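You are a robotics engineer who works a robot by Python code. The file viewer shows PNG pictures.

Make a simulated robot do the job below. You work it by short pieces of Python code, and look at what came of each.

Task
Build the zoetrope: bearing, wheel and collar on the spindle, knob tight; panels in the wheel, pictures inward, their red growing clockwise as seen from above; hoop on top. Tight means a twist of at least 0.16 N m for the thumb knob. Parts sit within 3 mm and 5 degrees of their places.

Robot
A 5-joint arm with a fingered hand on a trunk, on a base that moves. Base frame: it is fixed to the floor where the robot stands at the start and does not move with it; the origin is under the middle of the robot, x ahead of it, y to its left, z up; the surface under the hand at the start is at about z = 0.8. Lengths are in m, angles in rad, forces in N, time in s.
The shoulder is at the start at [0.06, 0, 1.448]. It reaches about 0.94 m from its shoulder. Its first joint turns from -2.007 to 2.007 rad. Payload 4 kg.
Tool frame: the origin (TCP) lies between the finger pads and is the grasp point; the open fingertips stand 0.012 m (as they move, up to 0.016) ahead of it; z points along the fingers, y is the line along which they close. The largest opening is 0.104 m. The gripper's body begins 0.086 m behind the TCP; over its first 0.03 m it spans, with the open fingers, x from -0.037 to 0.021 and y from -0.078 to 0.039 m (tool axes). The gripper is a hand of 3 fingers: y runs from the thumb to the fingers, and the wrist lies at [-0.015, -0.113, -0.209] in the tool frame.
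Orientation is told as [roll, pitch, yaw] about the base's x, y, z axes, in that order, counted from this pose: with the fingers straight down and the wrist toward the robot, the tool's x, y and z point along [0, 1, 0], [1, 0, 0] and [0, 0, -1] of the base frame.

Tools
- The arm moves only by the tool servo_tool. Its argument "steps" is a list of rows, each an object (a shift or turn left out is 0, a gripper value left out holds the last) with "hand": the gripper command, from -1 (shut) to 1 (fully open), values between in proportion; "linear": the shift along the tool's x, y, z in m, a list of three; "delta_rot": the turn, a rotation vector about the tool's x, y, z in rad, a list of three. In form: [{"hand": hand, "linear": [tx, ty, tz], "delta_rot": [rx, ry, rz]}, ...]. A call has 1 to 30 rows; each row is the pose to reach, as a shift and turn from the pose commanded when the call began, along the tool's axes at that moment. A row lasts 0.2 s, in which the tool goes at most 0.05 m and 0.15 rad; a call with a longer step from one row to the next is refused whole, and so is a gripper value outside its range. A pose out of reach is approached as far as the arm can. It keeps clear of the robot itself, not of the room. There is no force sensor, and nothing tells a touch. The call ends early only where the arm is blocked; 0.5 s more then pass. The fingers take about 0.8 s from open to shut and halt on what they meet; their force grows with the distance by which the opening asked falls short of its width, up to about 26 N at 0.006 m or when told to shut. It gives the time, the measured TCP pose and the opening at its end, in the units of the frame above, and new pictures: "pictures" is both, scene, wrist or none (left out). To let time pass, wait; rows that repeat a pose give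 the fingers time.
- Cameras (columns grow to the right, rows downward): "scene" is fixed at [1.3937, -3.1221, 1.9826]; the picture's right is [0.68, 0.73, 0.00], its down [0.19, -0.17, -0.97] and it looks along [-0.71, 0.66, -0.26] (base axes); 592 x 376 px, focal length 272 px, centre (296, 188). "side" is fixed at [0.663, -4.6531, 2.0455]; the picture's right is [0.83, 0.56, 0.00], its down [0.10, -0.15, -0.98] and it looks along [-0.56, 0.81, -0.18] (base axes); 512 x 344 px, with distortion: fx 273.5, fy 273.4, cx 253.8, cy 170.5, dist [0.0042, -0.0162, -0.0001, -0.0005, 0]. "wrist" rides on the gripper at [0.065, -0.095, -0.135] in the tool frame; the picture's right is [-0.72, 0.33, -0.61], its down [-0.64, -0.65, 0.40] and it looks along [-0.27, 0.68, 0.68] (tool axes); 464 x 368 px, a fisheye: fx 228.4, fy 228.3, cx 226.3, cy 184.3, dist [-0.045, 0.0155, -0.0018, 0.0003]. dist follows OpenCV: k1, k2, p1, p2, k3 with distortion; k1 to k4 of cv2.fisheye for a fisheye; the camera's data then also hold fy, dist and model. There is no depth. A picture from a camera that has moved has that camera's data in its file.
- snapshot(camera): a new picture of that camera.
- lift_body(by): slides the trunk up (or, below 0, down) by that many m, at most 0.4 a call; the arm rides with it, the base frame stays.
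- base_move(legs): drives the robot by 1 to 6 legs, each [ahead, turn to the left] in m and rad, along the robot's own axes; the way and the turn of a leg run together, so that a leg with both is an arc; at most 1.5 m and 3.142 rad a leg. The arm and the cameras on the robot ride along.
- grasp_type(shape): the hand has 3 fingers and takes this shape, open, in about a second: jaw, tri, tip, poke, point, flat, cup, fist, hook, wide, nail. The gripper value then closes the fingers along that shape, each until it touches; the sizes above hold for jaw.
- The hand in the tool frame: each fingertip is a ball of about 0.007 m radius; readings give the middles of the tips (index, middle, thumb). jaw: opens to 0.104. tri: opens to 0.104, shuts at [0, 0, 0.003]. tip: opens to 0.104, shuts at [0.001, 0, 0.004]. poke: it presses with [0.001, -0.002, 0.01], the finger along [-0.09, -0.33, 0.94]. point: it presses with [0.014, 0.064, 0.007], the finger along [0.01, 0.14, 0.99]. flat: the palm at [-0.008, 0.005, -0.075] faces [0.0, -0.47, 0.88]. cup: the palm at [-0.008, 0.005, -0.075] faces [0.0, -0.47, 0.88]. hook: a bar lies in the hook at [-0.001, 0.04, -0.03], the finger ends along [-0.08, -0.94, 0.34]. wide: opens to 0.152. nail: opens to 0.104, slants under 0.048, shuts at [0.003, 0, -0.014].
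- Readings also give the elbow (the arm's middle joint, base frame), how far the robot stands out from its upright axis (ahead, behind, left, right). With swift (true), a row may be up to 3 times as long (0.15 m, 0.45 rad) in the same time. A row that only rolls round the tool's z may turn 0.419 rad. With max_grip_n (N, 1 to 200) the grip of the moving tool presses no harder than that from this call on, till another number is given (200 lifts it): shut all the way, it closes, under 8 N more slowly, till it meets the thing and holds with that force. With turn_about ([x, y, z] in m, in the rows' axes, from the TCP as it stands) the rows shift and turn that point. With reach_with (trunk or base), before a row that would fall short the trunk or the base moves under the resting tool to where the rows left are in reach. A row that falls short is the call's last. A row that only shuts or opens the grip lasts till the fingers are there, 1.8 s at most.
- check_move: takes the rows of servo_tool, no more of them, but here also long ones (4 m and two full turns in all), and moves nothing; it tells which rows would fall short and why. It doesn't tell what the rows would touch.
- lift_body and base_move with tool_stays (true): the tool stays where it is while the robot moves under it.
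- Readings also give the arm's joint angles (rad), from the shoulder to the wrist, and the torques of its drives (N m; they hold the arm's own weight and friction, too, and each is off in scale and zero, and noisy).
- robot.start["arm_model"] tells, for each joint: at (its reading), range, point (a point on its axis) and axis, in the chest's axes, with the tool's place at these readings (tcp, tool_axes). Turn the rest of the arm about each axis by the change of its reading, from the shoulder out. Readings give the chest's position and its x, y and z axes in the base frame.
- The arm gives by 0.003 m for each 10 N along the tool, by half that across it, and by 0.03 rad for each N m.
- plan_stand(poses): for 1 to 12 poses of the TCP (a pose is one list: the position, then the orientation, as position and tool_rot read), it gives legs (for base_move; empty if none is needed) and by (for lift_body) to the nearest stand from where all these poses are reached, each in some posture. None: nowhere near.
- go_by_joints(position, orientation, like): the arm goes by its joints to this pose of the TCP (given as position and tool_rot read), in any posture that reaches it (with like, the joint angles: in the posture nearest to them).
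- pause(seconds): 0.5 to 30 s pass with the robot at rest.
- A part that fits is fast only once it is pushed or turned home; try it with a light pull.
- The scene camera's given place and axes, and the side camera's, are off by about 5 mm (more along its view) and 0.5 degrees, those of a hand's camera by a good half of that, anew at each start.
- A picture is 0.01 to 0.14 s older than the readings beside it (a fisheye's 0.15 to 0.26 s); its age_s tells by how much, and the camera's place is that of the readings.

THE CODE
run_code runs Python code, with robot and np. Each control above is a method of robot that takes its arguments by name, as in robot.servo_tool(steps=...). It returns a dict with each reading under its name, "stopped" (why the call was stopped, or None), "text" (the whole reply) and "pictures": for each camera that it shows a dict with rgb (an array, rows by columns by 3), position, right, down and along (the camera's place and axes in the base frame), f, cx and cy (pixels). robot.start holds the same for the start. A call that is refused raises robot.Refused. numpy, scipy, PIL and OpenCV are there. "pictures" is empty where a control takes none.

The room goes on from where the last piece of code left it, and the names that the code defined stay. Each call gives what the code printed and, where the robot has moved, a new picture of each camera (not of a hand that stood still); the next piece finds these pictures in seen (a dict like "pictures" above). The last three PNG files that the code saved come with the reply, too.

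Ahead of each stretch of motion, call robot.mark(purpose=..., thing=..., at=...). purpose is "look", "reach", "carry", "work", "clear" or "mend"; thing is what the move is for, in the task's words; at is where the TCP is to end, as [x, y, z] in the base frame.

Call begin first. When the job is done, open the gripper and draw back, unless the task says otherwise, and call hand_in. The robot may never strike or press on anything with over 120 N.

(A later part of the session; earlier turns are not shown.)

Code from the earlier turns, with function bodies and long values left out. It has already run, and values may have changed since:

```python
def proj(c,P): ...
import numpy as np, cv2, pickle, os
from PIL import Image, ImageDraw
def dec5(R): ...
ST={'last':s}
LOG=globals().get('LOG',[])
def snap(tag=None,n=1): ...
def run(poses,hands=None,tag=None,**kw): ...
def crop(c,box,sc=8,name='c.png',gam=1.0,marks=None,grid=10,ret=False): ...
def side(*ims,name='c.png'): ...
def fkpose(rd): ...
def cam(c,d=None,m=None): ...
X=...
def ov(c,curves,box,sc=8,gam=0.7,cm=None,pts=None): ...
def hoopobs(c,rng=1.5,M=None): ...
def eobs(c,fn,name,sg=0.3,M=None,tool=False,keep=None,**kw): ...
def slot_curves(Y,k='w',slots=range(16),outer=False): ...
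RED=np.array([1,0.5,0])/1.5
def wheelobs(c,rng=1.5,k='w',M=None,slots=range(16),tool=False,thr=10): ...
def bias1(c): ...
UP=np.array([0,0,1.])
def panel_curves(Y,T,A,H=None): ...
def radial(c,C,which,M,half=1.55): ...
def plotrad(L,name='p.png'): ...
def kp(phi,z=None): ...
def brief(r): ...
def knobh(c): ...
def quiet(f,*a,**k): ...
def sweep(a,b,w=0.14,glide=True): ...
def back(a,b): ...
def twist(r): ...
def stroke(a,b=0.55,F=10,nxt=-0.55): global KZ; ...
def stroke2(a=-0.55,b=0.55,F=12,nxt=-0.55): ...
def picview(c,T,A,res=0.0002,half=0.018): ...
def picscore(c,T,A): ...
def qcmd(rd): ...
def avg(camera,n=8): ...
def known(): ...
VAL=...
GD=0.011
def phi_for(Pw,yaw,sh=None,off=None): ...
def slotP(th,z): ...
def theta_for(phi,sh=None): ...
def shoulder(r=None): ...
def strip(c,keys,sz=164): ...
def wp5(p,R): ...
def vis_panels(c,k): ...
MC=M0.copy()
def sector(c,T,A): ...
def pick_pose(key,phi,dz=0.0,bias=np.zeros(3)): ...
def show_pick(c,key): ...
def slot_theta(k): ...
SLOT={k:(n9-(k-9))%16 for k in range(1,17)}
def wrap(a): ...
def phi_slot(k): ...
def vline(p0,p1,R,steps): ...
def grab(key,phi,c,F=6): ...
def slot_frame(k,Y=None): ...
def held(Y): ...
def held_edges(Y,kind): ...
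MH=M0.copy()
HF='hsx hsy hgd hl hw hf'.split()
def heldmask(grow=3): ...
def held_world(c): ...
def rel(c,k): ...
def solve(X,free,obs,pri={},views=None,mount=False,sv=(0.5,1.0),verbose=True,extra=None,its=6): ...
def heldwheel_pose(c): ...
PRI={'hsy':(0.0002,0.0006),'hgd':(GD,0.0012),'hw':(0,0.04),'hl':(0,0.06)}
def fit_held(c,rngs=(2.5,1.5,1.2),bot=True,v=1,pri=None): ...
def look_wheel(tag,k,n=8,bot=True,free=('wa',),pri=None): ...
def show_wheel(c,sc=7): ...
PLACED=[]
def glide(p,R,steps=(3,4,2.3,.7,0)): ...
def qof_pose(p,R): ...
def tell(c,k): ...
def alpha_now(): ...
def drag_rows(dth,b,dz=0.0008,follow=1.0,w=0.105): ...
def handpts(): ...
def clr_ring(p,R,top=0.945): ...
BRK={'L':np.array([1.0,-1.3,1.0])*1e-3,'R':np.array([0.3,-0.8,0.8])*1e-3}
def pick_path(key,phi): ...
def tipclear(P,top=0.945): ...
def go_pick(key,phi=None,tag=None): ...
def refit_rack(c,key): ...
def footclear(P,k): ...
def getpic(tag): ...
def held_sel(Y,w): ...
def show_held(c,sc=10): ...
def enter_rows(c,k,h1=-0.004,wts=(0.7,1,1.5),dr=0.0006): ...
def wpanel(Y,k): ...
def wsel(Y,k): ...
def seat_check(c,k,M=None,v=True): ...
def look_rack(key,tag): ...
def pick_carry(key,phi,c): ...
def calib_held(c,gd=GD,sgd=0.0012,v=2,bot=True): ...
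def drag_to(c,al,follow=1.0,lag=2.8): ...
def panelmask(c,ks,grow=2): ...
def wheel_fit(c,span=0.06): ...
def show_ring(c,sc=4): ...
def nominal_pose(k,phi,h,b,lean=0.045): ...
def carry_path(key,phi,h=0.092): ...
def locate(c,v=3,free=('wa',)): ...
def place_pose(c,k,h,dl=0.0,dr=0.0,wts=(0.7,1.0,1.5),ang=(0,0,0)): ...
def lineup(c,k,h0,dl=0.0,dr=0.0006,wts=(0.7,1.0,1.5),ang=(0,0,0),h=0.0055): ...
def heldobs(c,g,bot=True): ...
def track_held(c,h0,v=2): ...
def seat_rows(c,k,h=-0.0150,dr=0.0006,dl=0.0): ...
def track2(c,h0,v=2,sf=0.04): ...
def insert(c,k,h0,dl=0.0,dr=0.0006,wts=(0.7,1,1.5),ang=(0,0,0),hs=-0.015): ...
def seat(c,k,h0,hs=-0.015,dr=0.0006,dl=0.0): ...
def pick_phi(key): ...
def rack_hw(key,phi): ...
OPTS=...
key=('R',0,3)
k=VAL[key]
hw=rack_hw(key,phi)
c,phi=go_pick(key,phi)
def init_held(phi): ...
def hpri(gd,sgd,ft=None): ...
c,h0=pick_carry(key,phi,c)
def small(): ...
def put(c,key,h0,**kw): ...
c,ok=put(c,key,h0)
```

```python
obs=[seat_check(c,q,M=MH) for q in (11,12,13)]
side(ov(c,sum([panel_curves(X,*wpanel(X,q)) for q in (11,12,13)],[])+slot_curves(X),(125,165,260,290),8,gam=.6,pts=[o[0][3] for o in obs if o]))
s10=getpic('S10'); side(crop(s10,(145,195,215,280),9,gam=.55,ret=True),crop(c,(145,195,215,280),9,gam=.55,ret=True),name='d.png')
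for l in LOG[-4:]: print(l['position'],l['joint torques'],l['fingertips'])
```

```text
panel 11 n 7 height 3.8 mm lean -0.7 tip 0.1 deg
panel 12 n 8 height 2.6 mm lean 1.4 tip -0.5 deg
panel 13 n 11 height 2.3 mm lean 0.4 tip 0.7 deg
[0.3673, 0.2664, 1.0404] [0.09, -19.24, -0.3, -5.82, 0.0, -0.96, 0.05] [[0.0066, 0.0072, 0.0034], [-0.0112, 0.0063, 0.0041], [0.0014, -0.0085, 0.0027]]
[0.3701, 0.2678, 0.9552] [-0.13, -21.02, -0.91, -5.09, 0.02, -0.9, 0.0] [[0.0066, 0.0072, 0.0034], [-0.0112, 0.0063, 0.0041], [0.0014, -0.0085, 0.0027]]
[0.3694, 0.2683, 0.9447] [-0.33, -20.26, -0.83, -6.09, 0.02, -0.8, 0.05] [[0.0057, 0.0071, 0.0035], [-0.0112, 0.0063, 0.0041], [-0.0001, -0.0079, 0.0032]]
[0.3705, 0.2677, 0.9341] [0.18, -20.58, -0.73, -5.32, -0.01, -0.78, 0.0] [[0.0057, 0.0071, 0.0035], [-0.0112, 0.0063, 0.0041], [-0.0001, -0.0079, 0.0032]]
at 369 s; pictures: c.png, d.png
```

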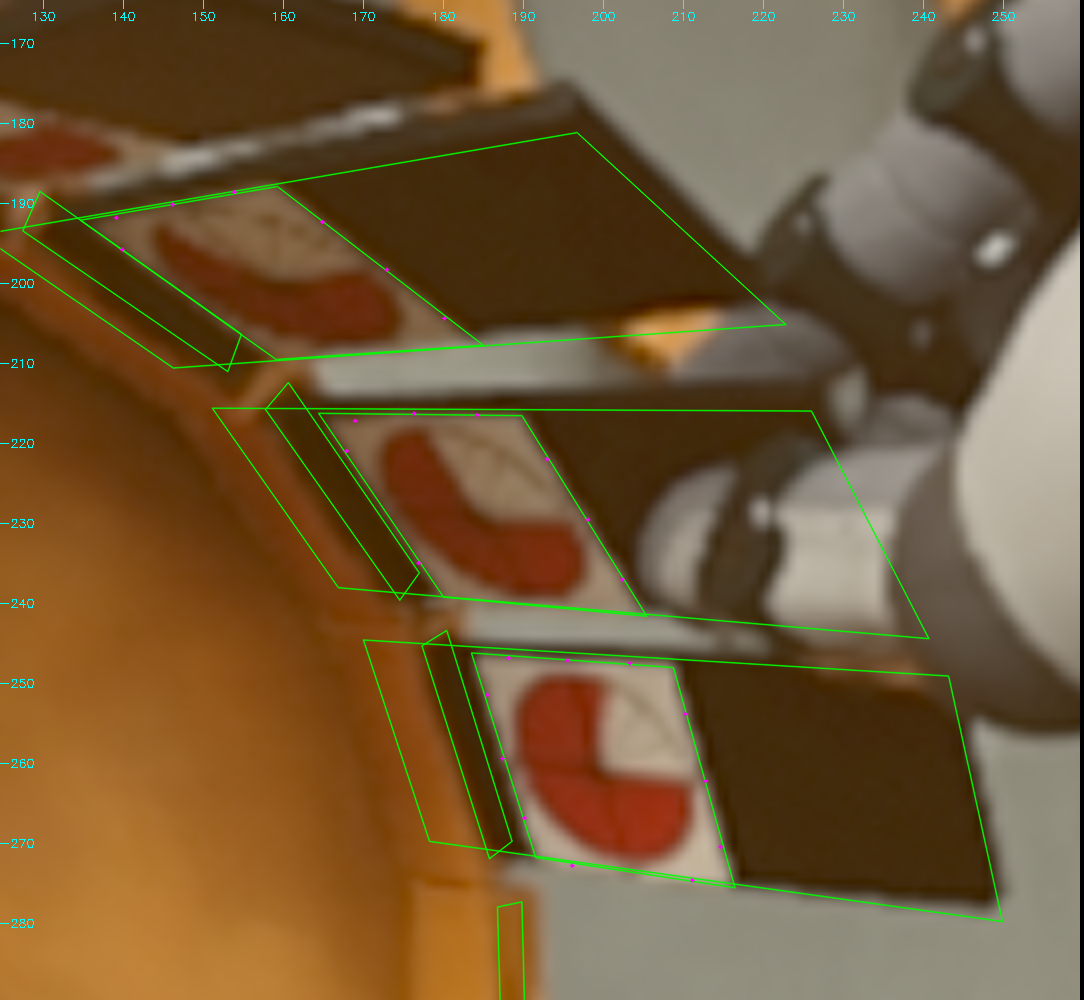

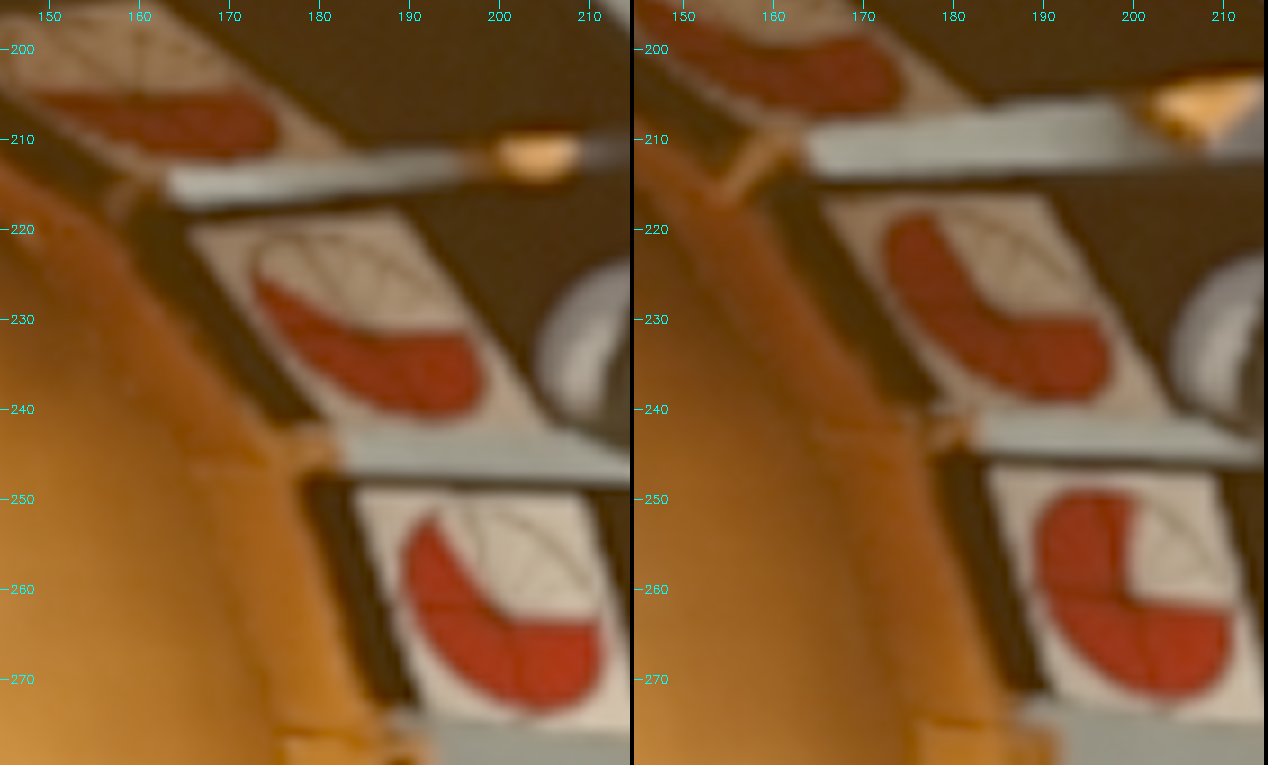

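```python
def wedges(Y,q):
    T,A=wpanel(Y,q); q1,q2=0.0345,0.0653; L=[]; D=[]; N=[]
    for x in (-0.009,-0.003,0.003,0.009):
        L+=[(x,-0.0015,-q2),(x,-0.0015,-q1)]; D+=[(1,0,0)]*2; N+=[(0,0,1),(0,0,-1)]
    for z in (0.061,0.055,0.048,0.040):
        L+=[(0.0147,-0.0015,-z),(-0.0147,-0.0015,-z)]; D+=[(0,0,1)]*2; N+=[(-1,0,0),(1,0,0)]
    return T+np.array(L)@A.T,np.array(D,float)@A.T,np.array(N,float)@A.T
def vis_placed(c,skip=()):
    cm=cam(c); out=[]
    for q in PLACED:
        if q in skip: continue
        S_,As=slot_frame(q); P_=S_+UP*0.02; v=cm['position']-P_; cs=-(v@As[:,1])/np.linalg.norm(v); uv=proj(cm,P_)
        if cs>0.24 and np.hypot(uv[0]-226,uv[1]-184)<215 and 0<uv[1]<355: out.append((np.linalg.norm(v),q))
    return [q for _,q in sorted(out)]
def placedobs(c,g,M,qs):
    cm=cam(c); dist={q:np.linalg.norm(cm['position']-slot_frame(q)[0]-UP*0.03) for q in PLACED}; o=[]
    for q in qs:
        Mq=np.maximum(M,panelmask(c,[j for j in PLACED if j!=q and dist[j]<dist[q]],0))
        o+=eobs(c,lambda Y,q=q:wedges(Y,q),'w%d'%q,M=Mq,wts=RED,sign=1,rng=g,thr=14,sg=0.35)
    return o
def locate(c,v=3,free=('wa',),M0_=None,rngs=(2.5,1.5,1.2),skip=()):
    Mh=heldmask() if M0_ is None else M0_; c['sv']=(1.0,1.5); sl=[s_ for s_ in range(16) if s_ not in [SLOT[q] for q in PLACED]]
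    qs=vis_placed(c,skip)[:7]; pri={}
    for q in qs:
        for s_,m,sd in (('l',0,0.02),('t',0,0.008),('a',0,0.00025),('r',0,0.0005),('z',0.0006,0.0005),('y',0,0.02)): pri['w%d%s'%(q,s_)]=(m,sd); X['w%d%s'%(q,s_)]=m
    fr=[n for n in pri if n[-1] in 'ltarz']; pri={n:pri[n] for n in fr}
    for g in rngs:
        M=np.maximum(Mh,panelmask(c,PLACED)); ob=wheelobs(c,g,M=M,slots=sl)+hoopobs(c,g,M=M)+placedobs(c,g,Mh,qs)
        solve(X,list(free)+fr,ob,pri=pri,views=[c],verbose=0,its=4)
    c['nob']={o[5]:len(o[3]) for o in ob}
    if v: print('alpha %.2f'%alpha_now(),'view',np.round(c['d'],1),c['nob'])
    return ob
import time; t0=time.time()
sS={k_:X[k_] for k_ in HF}
for tag in ('H12','J12','M12','S12'):
    q=getpic(tag); X['wa']=3.1978; q.pop('d',None); ob=locate(q)
    if tag!='H12': tell(q,12)
print(time.time()-t0)
side(ov(c,sum([panel_curves(X,*wpanel(X,q)) for q in vis_placed(c)],[])+slot_curves(X),(80,140,260,367),5,gam=.6,pts=[o[3] for o in ob]))
```

```text
alpha 318.07 view [ 0.1 -0.1  0.7  0.  -1.  -1.1] {'sl': 49, 'se': 11, 'Ho': 30, 'Hi': 30, 'w11': 6, 'w13': 15}
alpha 318.05 view [-1.1 -0.2 -0.2 -0.3 -0.2 -1.2] {'sl': 28, 'se': 9, 'Ho': 16, 'Hi': 23, 'w11': 8, 'w13': 15}
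foot left,out,up [0.6 0.9 6.6] yaw,lean,tip [-0.  -0.1  0.4] bias [-1.2 -1.1  1.4]
alpha 318.58 view [-0.7 -0.8 -0.4  0.2 -0.3 -1.4] {'sl': 23, 'se': 6, 'Ho': 15, 'Hi': 18, 'w11': 7, 'w13': 15}
foot left,out,up [-1.2  1.1 -4.9] yaw,lean,tip [ 0.  -0.1  0.9] bias [-0.6 -1.3  0.7]
alpha 319.09 view [-1.1  0.7 -0.5  1.6 -0.7 -1.1] {'sl': 22, 'se': 4, 'Ho': 14, 'Hi': 16, 'w11': 8, 'w13': 11}
foot left,out,up [ -2.2   1.3 -15.1] yaw,lean,tip [-0.5 -0.2  0.8] bias [ 0.1 -1.1  0.9]
4.75248384475708
at 369 s; pictures: c.png
```

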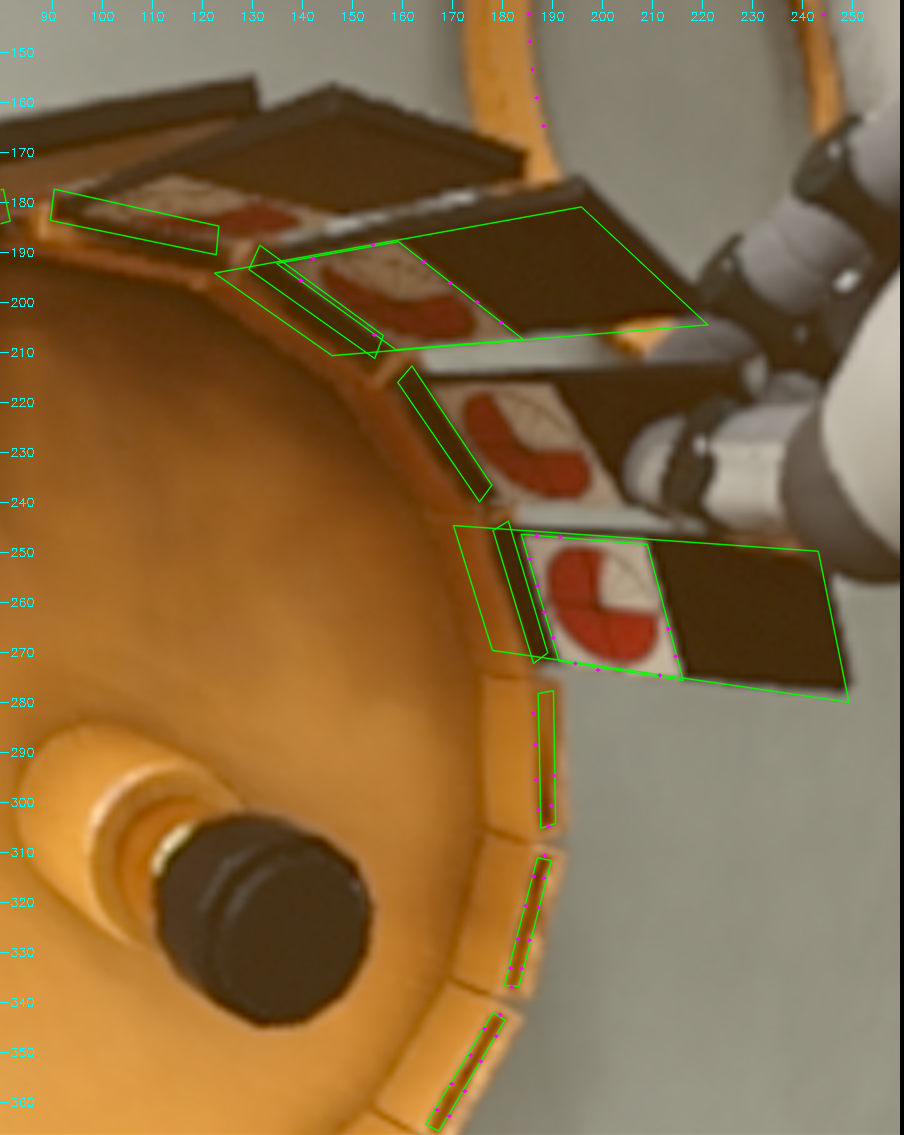

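```python
PLACED.append(12); OPTS['R'].update(dl=-0.0013,dr=0.001,ang=(0,0,1.2))
def wheel_fit(c,span=0.04):
    w0=X['wa']; best=None; Mh=np.maximum(MC,MH)
    for dw in np.arange(-span,span+1e-6,0.02):
        X['wa']=w0+dw; c.pop('d',None); ob=locate(c,v=0,M0_=Mh,skip=(k,))
        n=sum(len(o[3]) for o in ob); sc=(n,-abs(X['wa']-w0))
        if best is None or sc>best[0]: best=(sc,X['wa'],c['d'].copy())
    X['wa']=best[1]; c['d']=best[2]; print('alpha %.1f'%alpha_now(),best[0],np.round(c['d'],1)); show_ring(c,3)
def nxt(key_,dphi=0.0):
    global key,k,phi
    key=key_; k=VAL[key]; phi=pick_phi(key)+dphi; hw=rack_hw(key,phi); print('phi %.3f hw in rack %.3f'%(phi,hw)); assert -0.045<hw<0.075
    return go_pick(key,phi)[0]
c=drag_to(c,332.0,follow=0.75); Image.open('c.png').save('b.png')
c=nxt(('L',1,1))
```

```text
rows 8 [ 0.54  0.15 -0.84] clear 19
alpha 331.0 (73, np.float64(-0.017714544878245864)) [ 0.4  0.5 -1.7  4.  -1.2 -2.1]
phi 0.300 hw in rack 0.003
cost 6.8 
Lpic:0.12n13; Lsil:0.43n36; Lpl:0.20n13
K15 [ 0.2  0.3 -1.5  0.7 -0.2 -1.1]
cost 1.2 L11l=2.3(4.1) L11s=0.3(0.2)
Lpic:0.13n3; Lsil:0.22n5
view [ 0.2  0.3 -1.5  0.7 -0.2 -1.1] bias [ 0.2 -0.5  0.2] sector (10.4, '0002799999999970') expected 15
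at 376 s; pictures: scene, wrist, side, b.png, c.png
```

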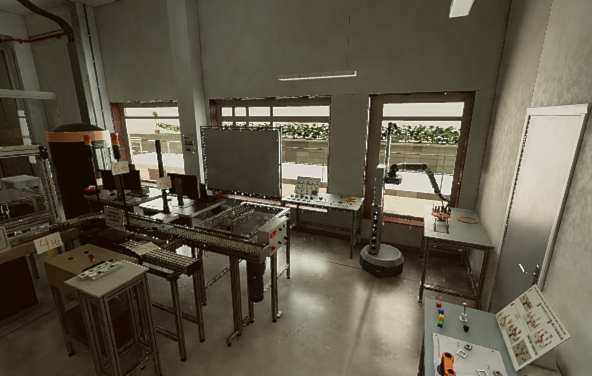

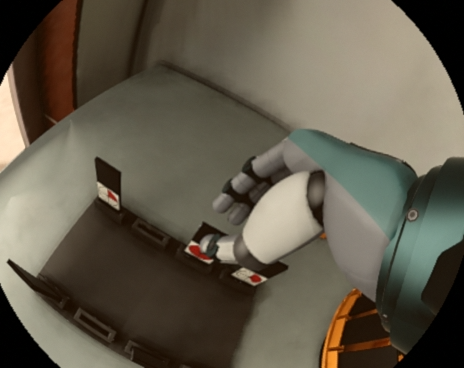

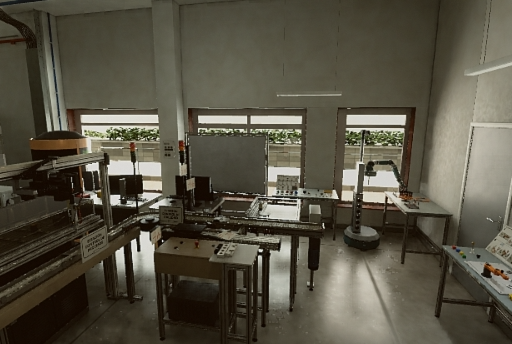

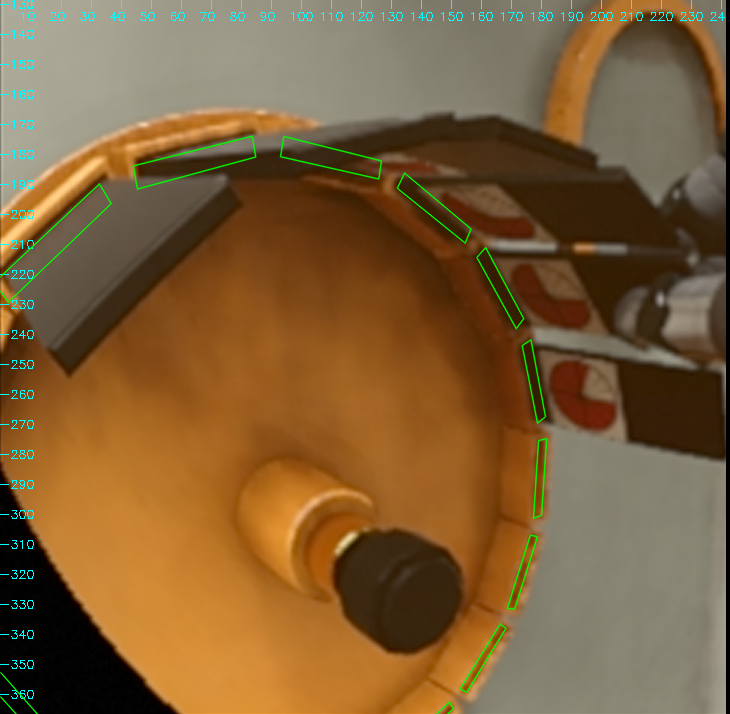

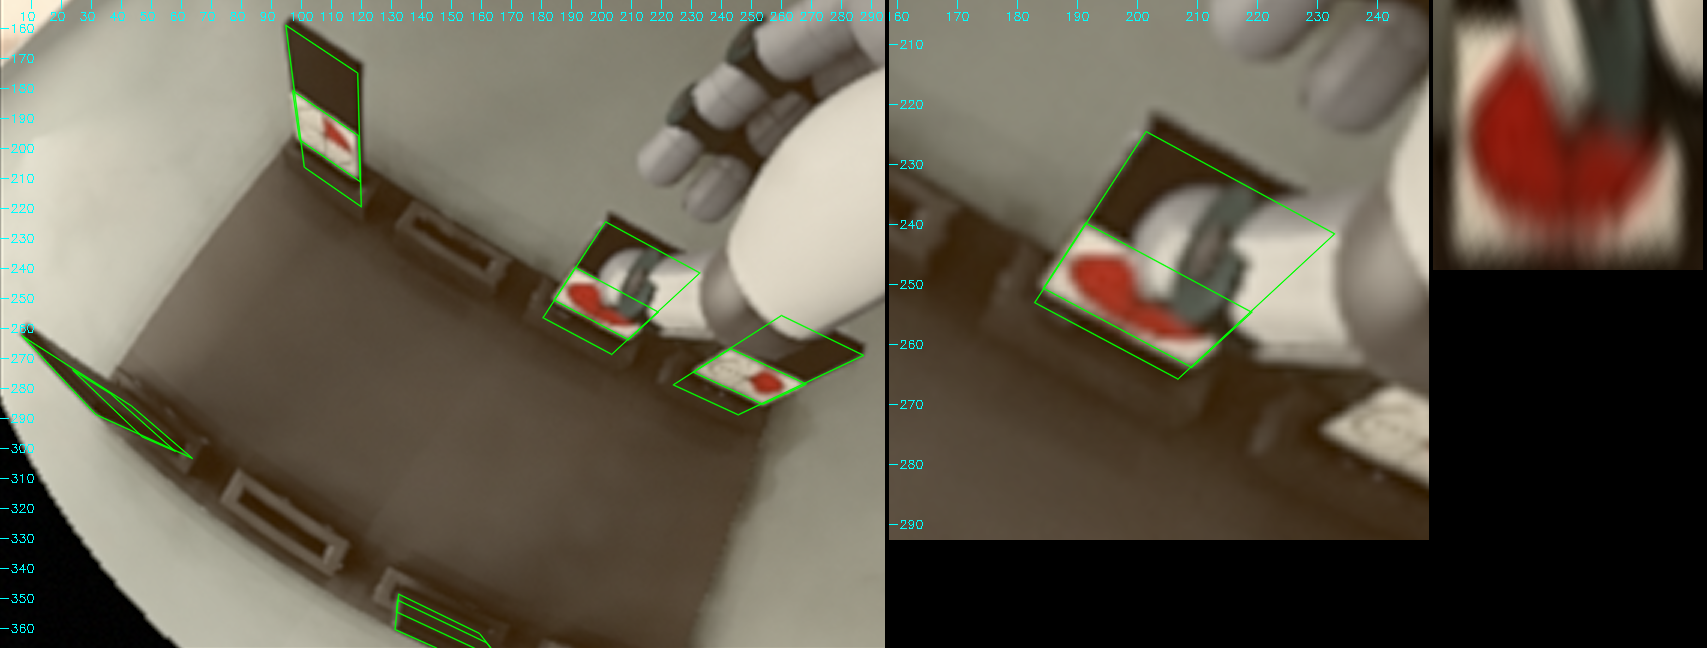

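```python
c,h0=pick_carry(key,phi,c)
```

```text
grip [[0.0066, 0.0035, 0.0051], [-0.0113, 0.0049, 0.0038], [0.0, -0.0105, 0.0029]]
pinch in panel axes [  0.1  -0.2 -10.8] view [-0.3 -0.5  0.1  0.4 -0.2 -0.2]
17 (np.float64(18.9), 11)
held [[0.0062, 0.0015, 0.0044], [-0.0113, 0.0049, 0.0038], [0.0, -0.0105, 0.0029]]
cost 24.5 hsx=-0.3(0.2) hsy=-3.2(0.6) hgd=9.5(0.6) hl=28.1(13.4) hw=-83.4(12.7) hf=243.0(5.3) q1=35.8(0.5) q2=65.1(0.7) Wq=29.2(0.4)
pic:0.49n17; side:0.41n11
cost 26.3 hsx=-0.1(0.2) hsy=-3.9(0.5) hgd=9.6(0.6) hl=8.0(6.6) hw=-99.9(9.2) hf=250.6(4.2) q1=35.5(0.5) q2=66.2(0.4) Wq=29.4(0.4)
pic:0.27n16; side:0.43n11; bot:0.17n9
alpha 331.37 view [ 0.7  0.1 -0.5  0.3 -0.3  0.3] {'sl': 43, 'se': 11, 'Ho': 30, 'Hi': 30, 'w10': 8, 'w11': 6, 'w12': 7, 'w13': 11}
foot left,out,up [ 4.1  1.  89.1] yaw,lean,tip [ 8.  -3.7 -2.9] bias [-0.  -0.5 -0.6]
alpha 331.3745157841654
(13.8, '5899999889999981')
at 382 s; pictures: scene, wrist, side, c.png
```

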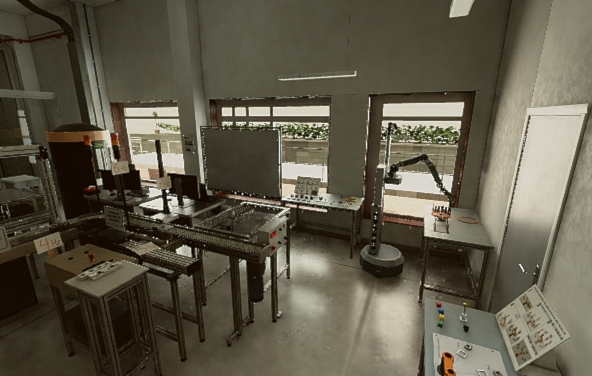

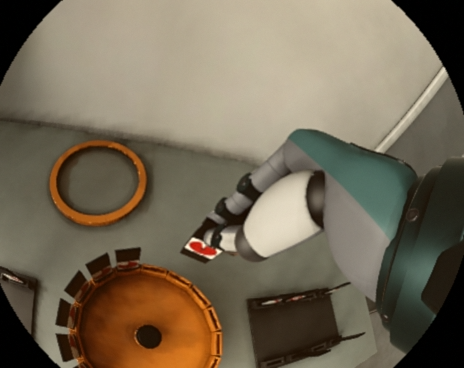

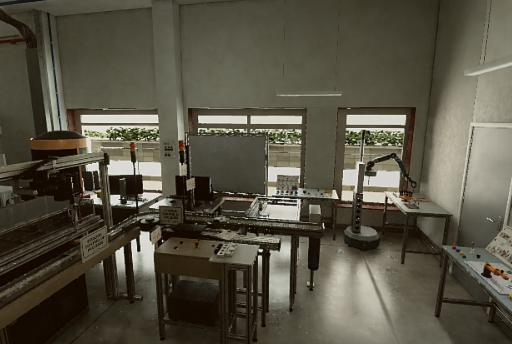

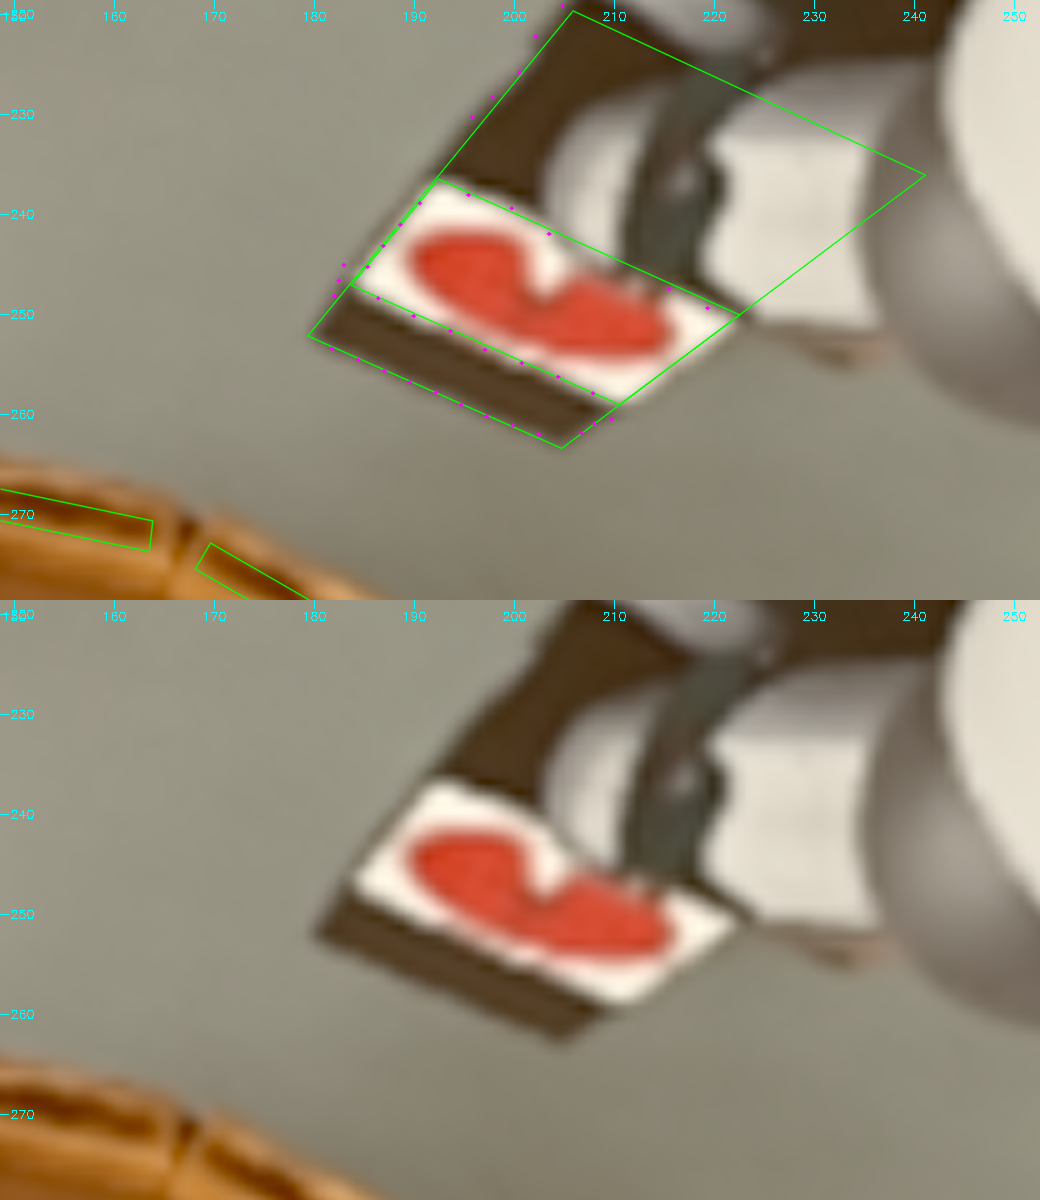

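```python
def hpri(gd,sgd,ft=None):
    ft=np.array(ST['last']['fingertips']); hy=(ft[2,1]+ft[:2,1].mean())/2+0.0005; hw=0.03+40*(ft[0,1]-ft[1,1])
    return PRI|{'q1':(0.0345,0.0006),'q2':(0.0655,0.0007),'Wq':(0.0297,0.001),'hgd':(gd,sgd),'hsx':(0,0.0015),'hsy':(hy,0.0005),'hw':(hw,0.05),'hl':(0.04,0.06)}
def calib_held(c,gd=GD,sgd=0.0012,v=2,bot=True):
    pri=hpri(gd,sgd); X.update(q1=0.0345,q2=0.0655,Wq=0.0297,hsy=pri['hsy'][0],hw=pri['hw'][0])
    for g in (3,2,1.5): solve(X,HF+['q1','q2','Wq'],heldobs(c,g,False),pri=pri,verbose=0)
    for g in (1.8,1.3,1.0): solve(X,HF+['q1','q2','Wq'],heldobs(c,g,True),pri=pri,verbose=v if g==1.0 else 0)
    return {k:X[k] for k in HF}
h0=calib_held(c,0.0108,0.0007); tell(c,k); show_held(c)
O15=dict(dl=0.0004,dr=0.0004,wts=(1.0,0.3,1.6),ang=(0,1.5,0))
p,R,e=place_pose(c,k,0.006,**O15); print(e,np.round((p-ST['p'])*1e3,1),np.round(dec5(R),3),np.round(dec5(ST['R']),3))
```

```text
cost 14.8 hsx=0.0(0.2) hsy=-4.2(0.4) hgd=9.8(0.6) hl=6.0(5.8) hw=-106.0(9.0) hf=251.0(4.1) q1=35.3(0.5) q2=66.2(0.4) Wq=29.5(0.4)
pic:0.28n16; side:0.42n11; bot:0.13n9
foot left,out,up [ 4.1  0.9 89.3] yaw,lean,tip [ 8.3 -3.9 -2.9] bias [-0.  -0.5 -0.6]
[ 1.5939  1.5787 -5.4753] [  6.   -8.4 -83.9] [0.268 0.019 0.578] [0.288 0.099 0.451]
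at 382 s; pictures: c.png
```

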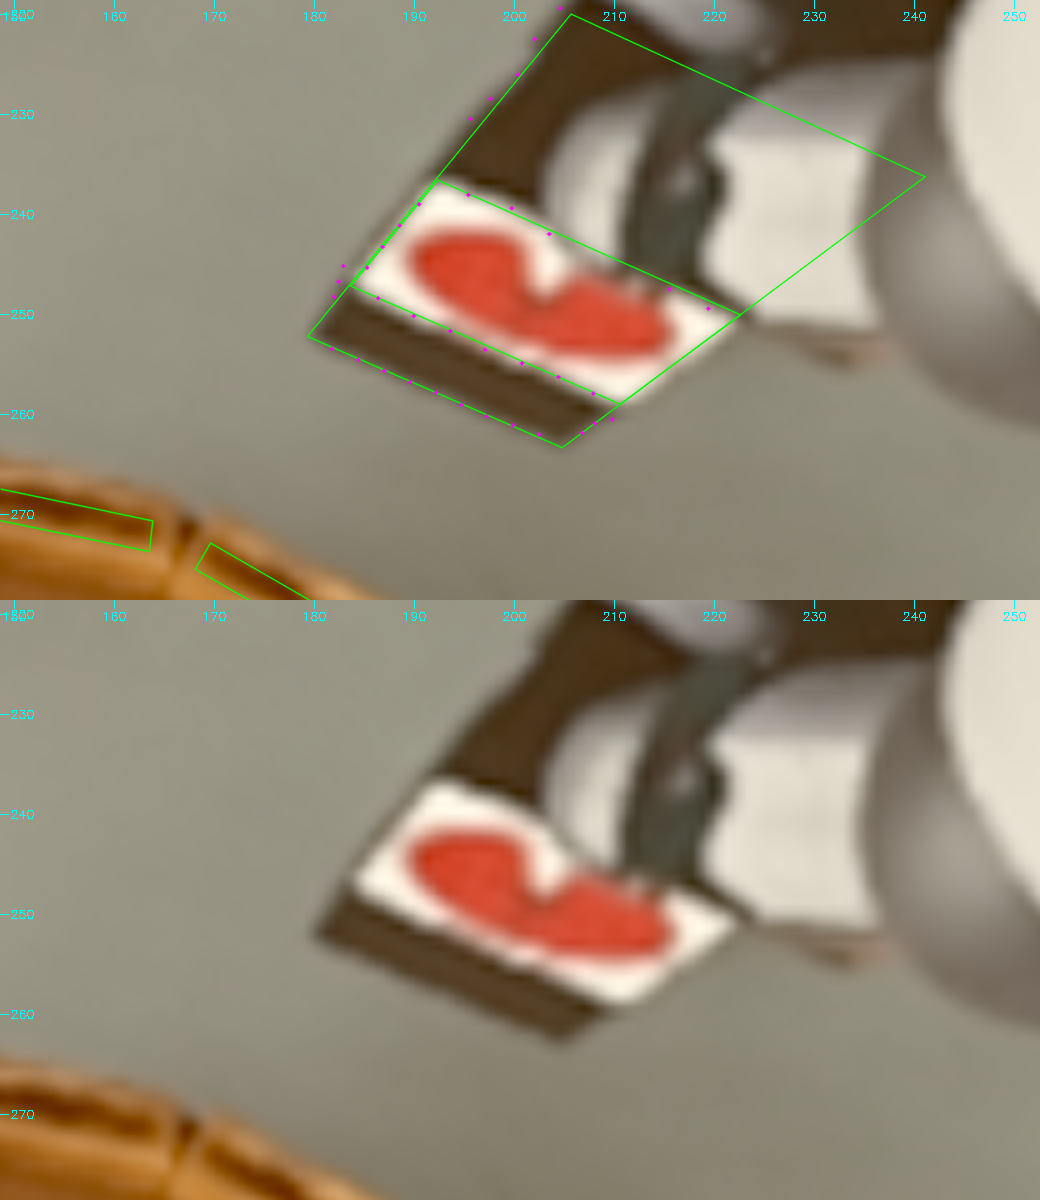

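```python
O15['wts']=(1.0,0.3,1.35)
c,ok=put(c,key,h0,**O15)
```

```text
shift [  6.1  -7.1 -85.1] [ 2.1  1.6 -5.1]
cost 9.7 hsx=0.1(0.2) hsy=-4.2(0.2) hgd=9.8(0.3) hl=2.3(5.5) hw=-101.6(7.7) hf=266.5(3.8)
pic:0.28n16; side:0.38n11
alpha 330.51 view [-0.2 -0.6  0.1 -0.4 -0.  -0.6] {'sl': 39, 'se': 9, 'Ho': 30, 'Hi': 30, 'w13': 10, 'w12': 5, 'w11': 6}
foot left,out,up [0.2 0.1 6. ] yaw,lean,tip [ 2.4  1.6 -4.3] bias [-0.4 -2.   0.7]
foot left,out,up [ 0.4  0.7 -4.8] yaw,lean,tip [ 0.2  1.2 -4.9] bias [-0.4 -1.1  0.7]
slip 0.1 [0.18, -20.2, -0.62, -5.88, 0.01, -0.87, -0.06]
seat shift [ -1.3   6.3 -10.8] [ 0.2  0.  -0. ]
foot left,out,up [ -0.1   1.2 -15.6] yaw,lean,tip [-1.2 -0.  -0.6] bias [ 0.5 -1.4  1.5]
slip -0.2 [-0.12, -19.84, -0.51, -4.72, 0.02, -0.58, -0.1] alpha 331.8
panel 15 n 11 height 1.2 mm lean 0.1 tip -0.6 deg
at 387 s; pictures: scene, wrist, side, c.png
```

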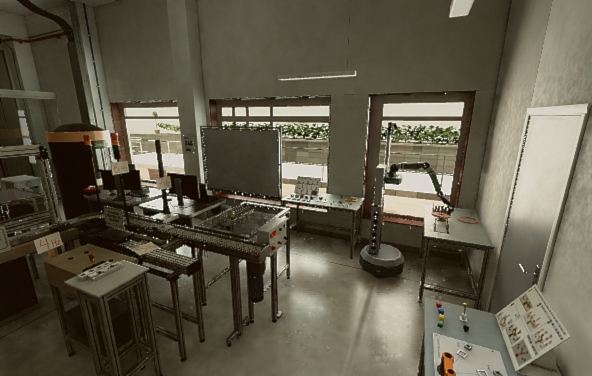

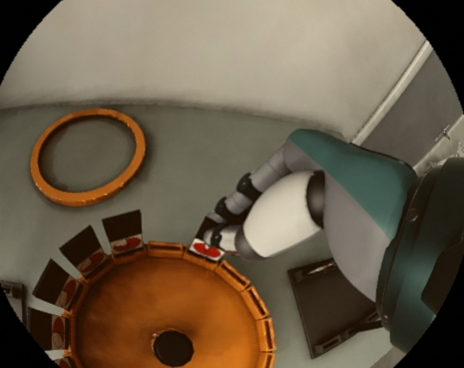

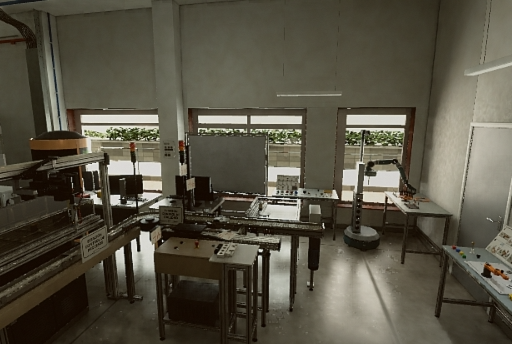

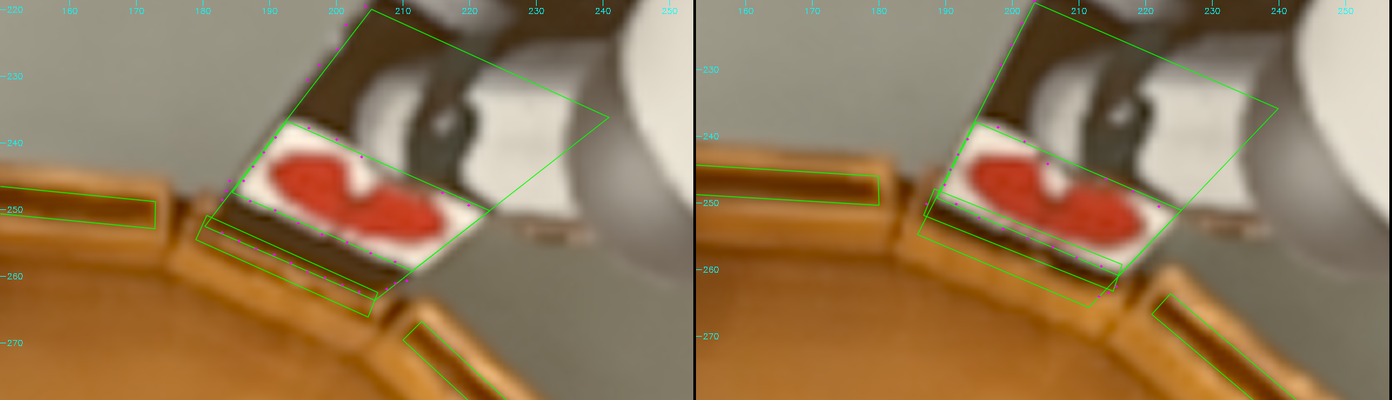

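```python
PLACED.append(15)
c=drag_to(c,3.0,lag=3.0); Image.open('c.png').save('b.png')
c=nxt(('R',1,2))
```

```text
rows 11 [ 0.4  -0.02 -0.01] clear 28
alpha 2.8 (104, np.float64(-0.0026833543611735067)) [ 1.4  0.4 -1.9  3.7 -3.2 -4.7]
phi -0.370 hw in rack 0.042
cost 9.0 
Rpic:0.20n18; Rsil:0.22n33; Rpl:0.60n18
K14 [ 0.1 -1.7  1.8  0.3  0.3 -0.2]
cost 1.2 R12l=-0.2(2.7) R12s=0.2(0.2)
Rpic:0.18n6; Rsil:0.12n8
view [ 0.1 -1.7  1.8  0.3  0.3 -0.2] bias [ 0.9 -2.6  4.7] sector (13.4, '6999999999999800') expected 14
at 393 s; pictures: scene, wrist, side, b.png, c.png
```

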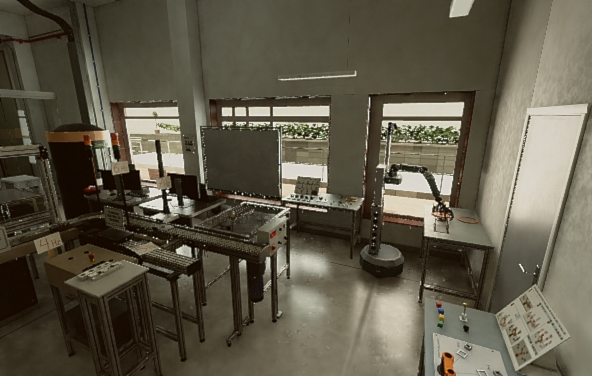

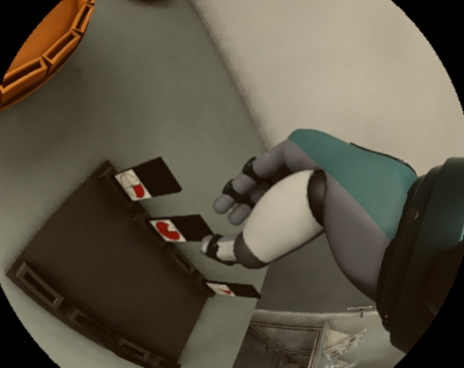

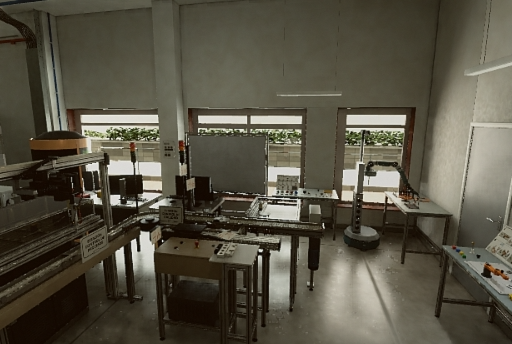

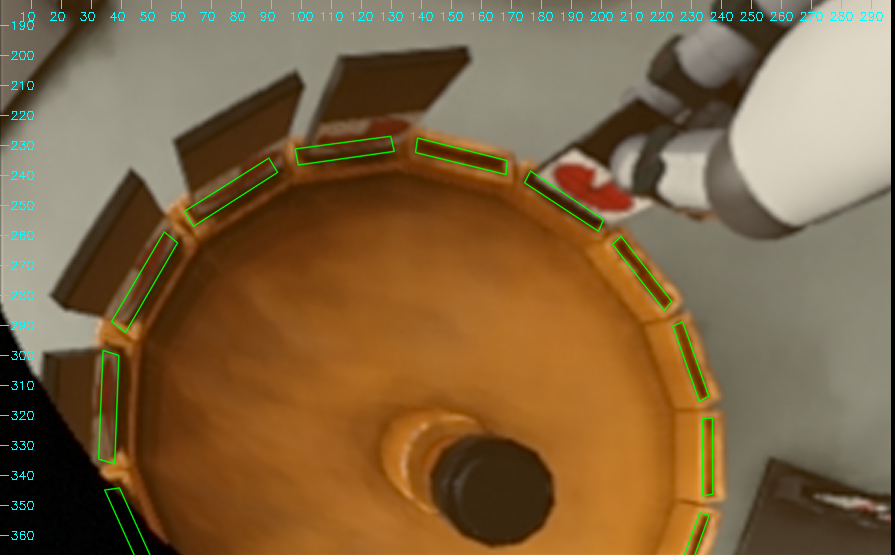

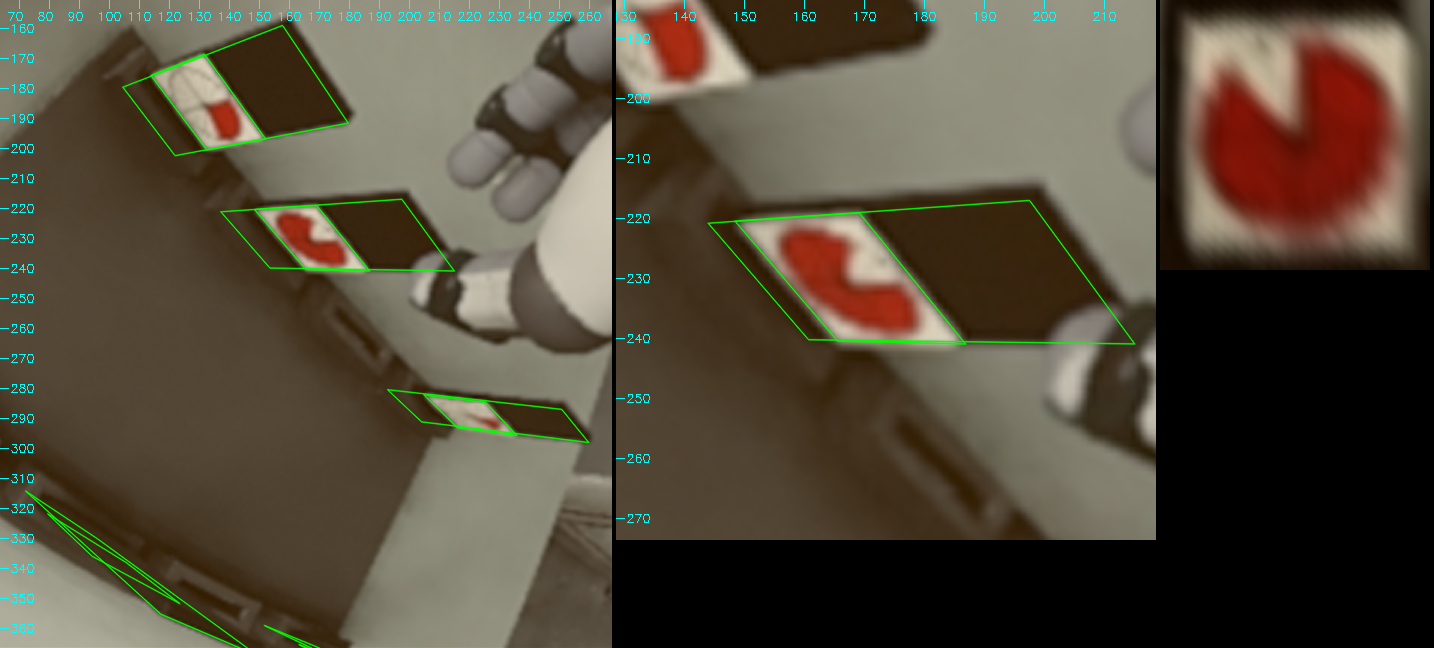

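```python
print(c['read']['cmd'][0],c['read']['position'],c['mp'][0],fkpose(ST['last'])[0],c.get('age_s'),c['position'])
for l in LOG[-4:]: print(l['clock'],l['position'],l['joint torques'],l['chest position'],l['robot x, y, heading'])
print(ST['last']['text'])
w=seen['wrist']; print(w['position'],w.get('age_s'))
c2=snap('K14b',6); refit_rack(c2,key); print(c2.get('age_s'),c2['position'])
```

```text
[ 0.4583 -0.0343  0.9016] [0.458, -0.0349, 0.9043] [ 0.459  -0.0351  0.9045] [ 0.4578 -0.0365  0.9047] 0.154 [0.3265 0.0217 1.0066]
386.8 [0.4081, 0.1813, 0.9352] [-0.12, -19.84, -0.51, -4.72, 0.02, -0.58, -0.1] [-0.265, -0.0533, 1.3789] [-0.2632, -0.056, 0.392]
389.2 [0.3951, 0.2418, 0.9359] [-0.33, -20.29, -0.82, -5.95, 0.04, -0.71, 0.0] [-0.265, -0.0532, 1.3789] [-0.2632, -0.056, 0.392]
390.4 [0.3952, 0.2417, 0.9356] [-0.28, -20.99, -0.45, -6.0, 0.0, -0.74, -0.04] [-0.2649, -0.0532, 1.3789] [-0.2632, -0.056, 0.392]
393.2 [0.458, -0.0349, 0.9043] [0.1, -20.89, -0.8, -5.55, -0.02, -0.88, 0.03] [-0.2649, -0.0534, 1.3789] [-0.2632, -0.056, 0.392]
clock: 393.2
position: [0.458, -0.0349, 0.9043]
tool_rot: [-0.369, -0.005, 0.446]
grip_width: 0.021
shape: jaw
fingertips: [[0.0055, 0.0179, 0.0037], [-0.0107, 0.0188, 0.0032], [-0.0004, -0.0183, 0.003]]
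joint angles: [0.396, 1.393, 0.0, 1.267, 0.0, -0.251, -0.569]
joint torques: [0.1, -20.89, -0.8, -5.55, -0.02, -0.88, 0.03]
elbow: [0.1285, -0.0305, 1.4038]
joints allow a turn about the tool's z of: [0.0, 0.0]
trunk travel left (down, up): [-0.892, 0.098]
robot x, y, heading: [-0.2632, -0.056, 0.392]
stands out: [0.73, 0.286, 0.326, 0.326]
chest position: [-0.2649, -0.0534, 1.3789]
chest axes: [[0.9225, 0.3861, 0.0], [-0.3861, 0.9225, 0.0001], [0.0001, 0.0, 1.0]]
[0.3265 0.0217 1.0066] 0.154
cost 9.1 
Rpic:0.21n18; Rsil:0.22n33; Rpl:0.59n18
K14b [ 0.1 -1.7  1.8  0.3  0.3 -0.2]
cost 1.3 R12l=-0.2(2.7) R12s=0.2(0.2)
Rpic:0.18n6; Rsil:0.12n8
view [ 0.1 -1.7  1.8  0.3  0.3 -0.2] bias [ 0.9 -2.6  4.7] sector (13.4, '6999999999999800') expected 14
0.154 [0.3265 0.0217 1.0066]
at 393 s; pictures: none, as the robot has not moved
```

```python
def grab(key,phi,c,F=6):
    b=bias1(c)*[.7,.7,.4]+BRK[key[0]]*[.3,.3,.6]; p,R=pick_pose(key,phi,0,b); p1,R1=pick_pose(key,phi,0.014,b)
    P=[(p1,R1)]+vline(p1,p,R,[6,5,2.5,.5])+[(p,R)]
    return run(P,[None]*(len(P)-1)+[-1],max_grip_n=F)
c,h0=pick_carry(key,phi,c)
```

```text
grip [[0.0069, 0.0058, 0.0035], [-0.0111, 0.0059, 0.0041], [0.0, -0.0093, 0.0028]]
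pinch in panel axes [  0.4   0.3 -12.7] view [ 0.5 -1.5  0.6  0.4  0.2 -0.2]
17 (np.float64(20.8), 13)
held [[0.0069, 0.0045, 0.0055], [-0.0112, 0.0052, 0.0052], [0.0, -0.0093, 0.0028]]
cost 5.4 hsx=-0.2(0.4) hsy=-1.8(0.4) hgd=12.9(0.5) hl=74.7(5.7) hw=23.6(9.0) hf=-359.0(6.6) q1=34.5(0.4) q2=65.2(0.3) Wq=28.8(0.5)
pic:0.23n18; side:0.17n11; bot:0.08n9
alpha 2.44 view [ 0.1 -1.3 -0.4 -1.4  0.3 -2.2] {'sl': 49, 'se': 11, 'Ho': 30, 'Hi': 30, 'w13': 6, 'w15': 16}
foot left,out,up [-1.1 -3.1 93.8] yaw,lean,tip [1.8 0.6 1.1] bias [ 0.1 -3.3  0.6]
alpha 2.4390931480018025
(13.6, '5999999999999920')
at 399 s; pictures: scene, wrist, side, c.png
```

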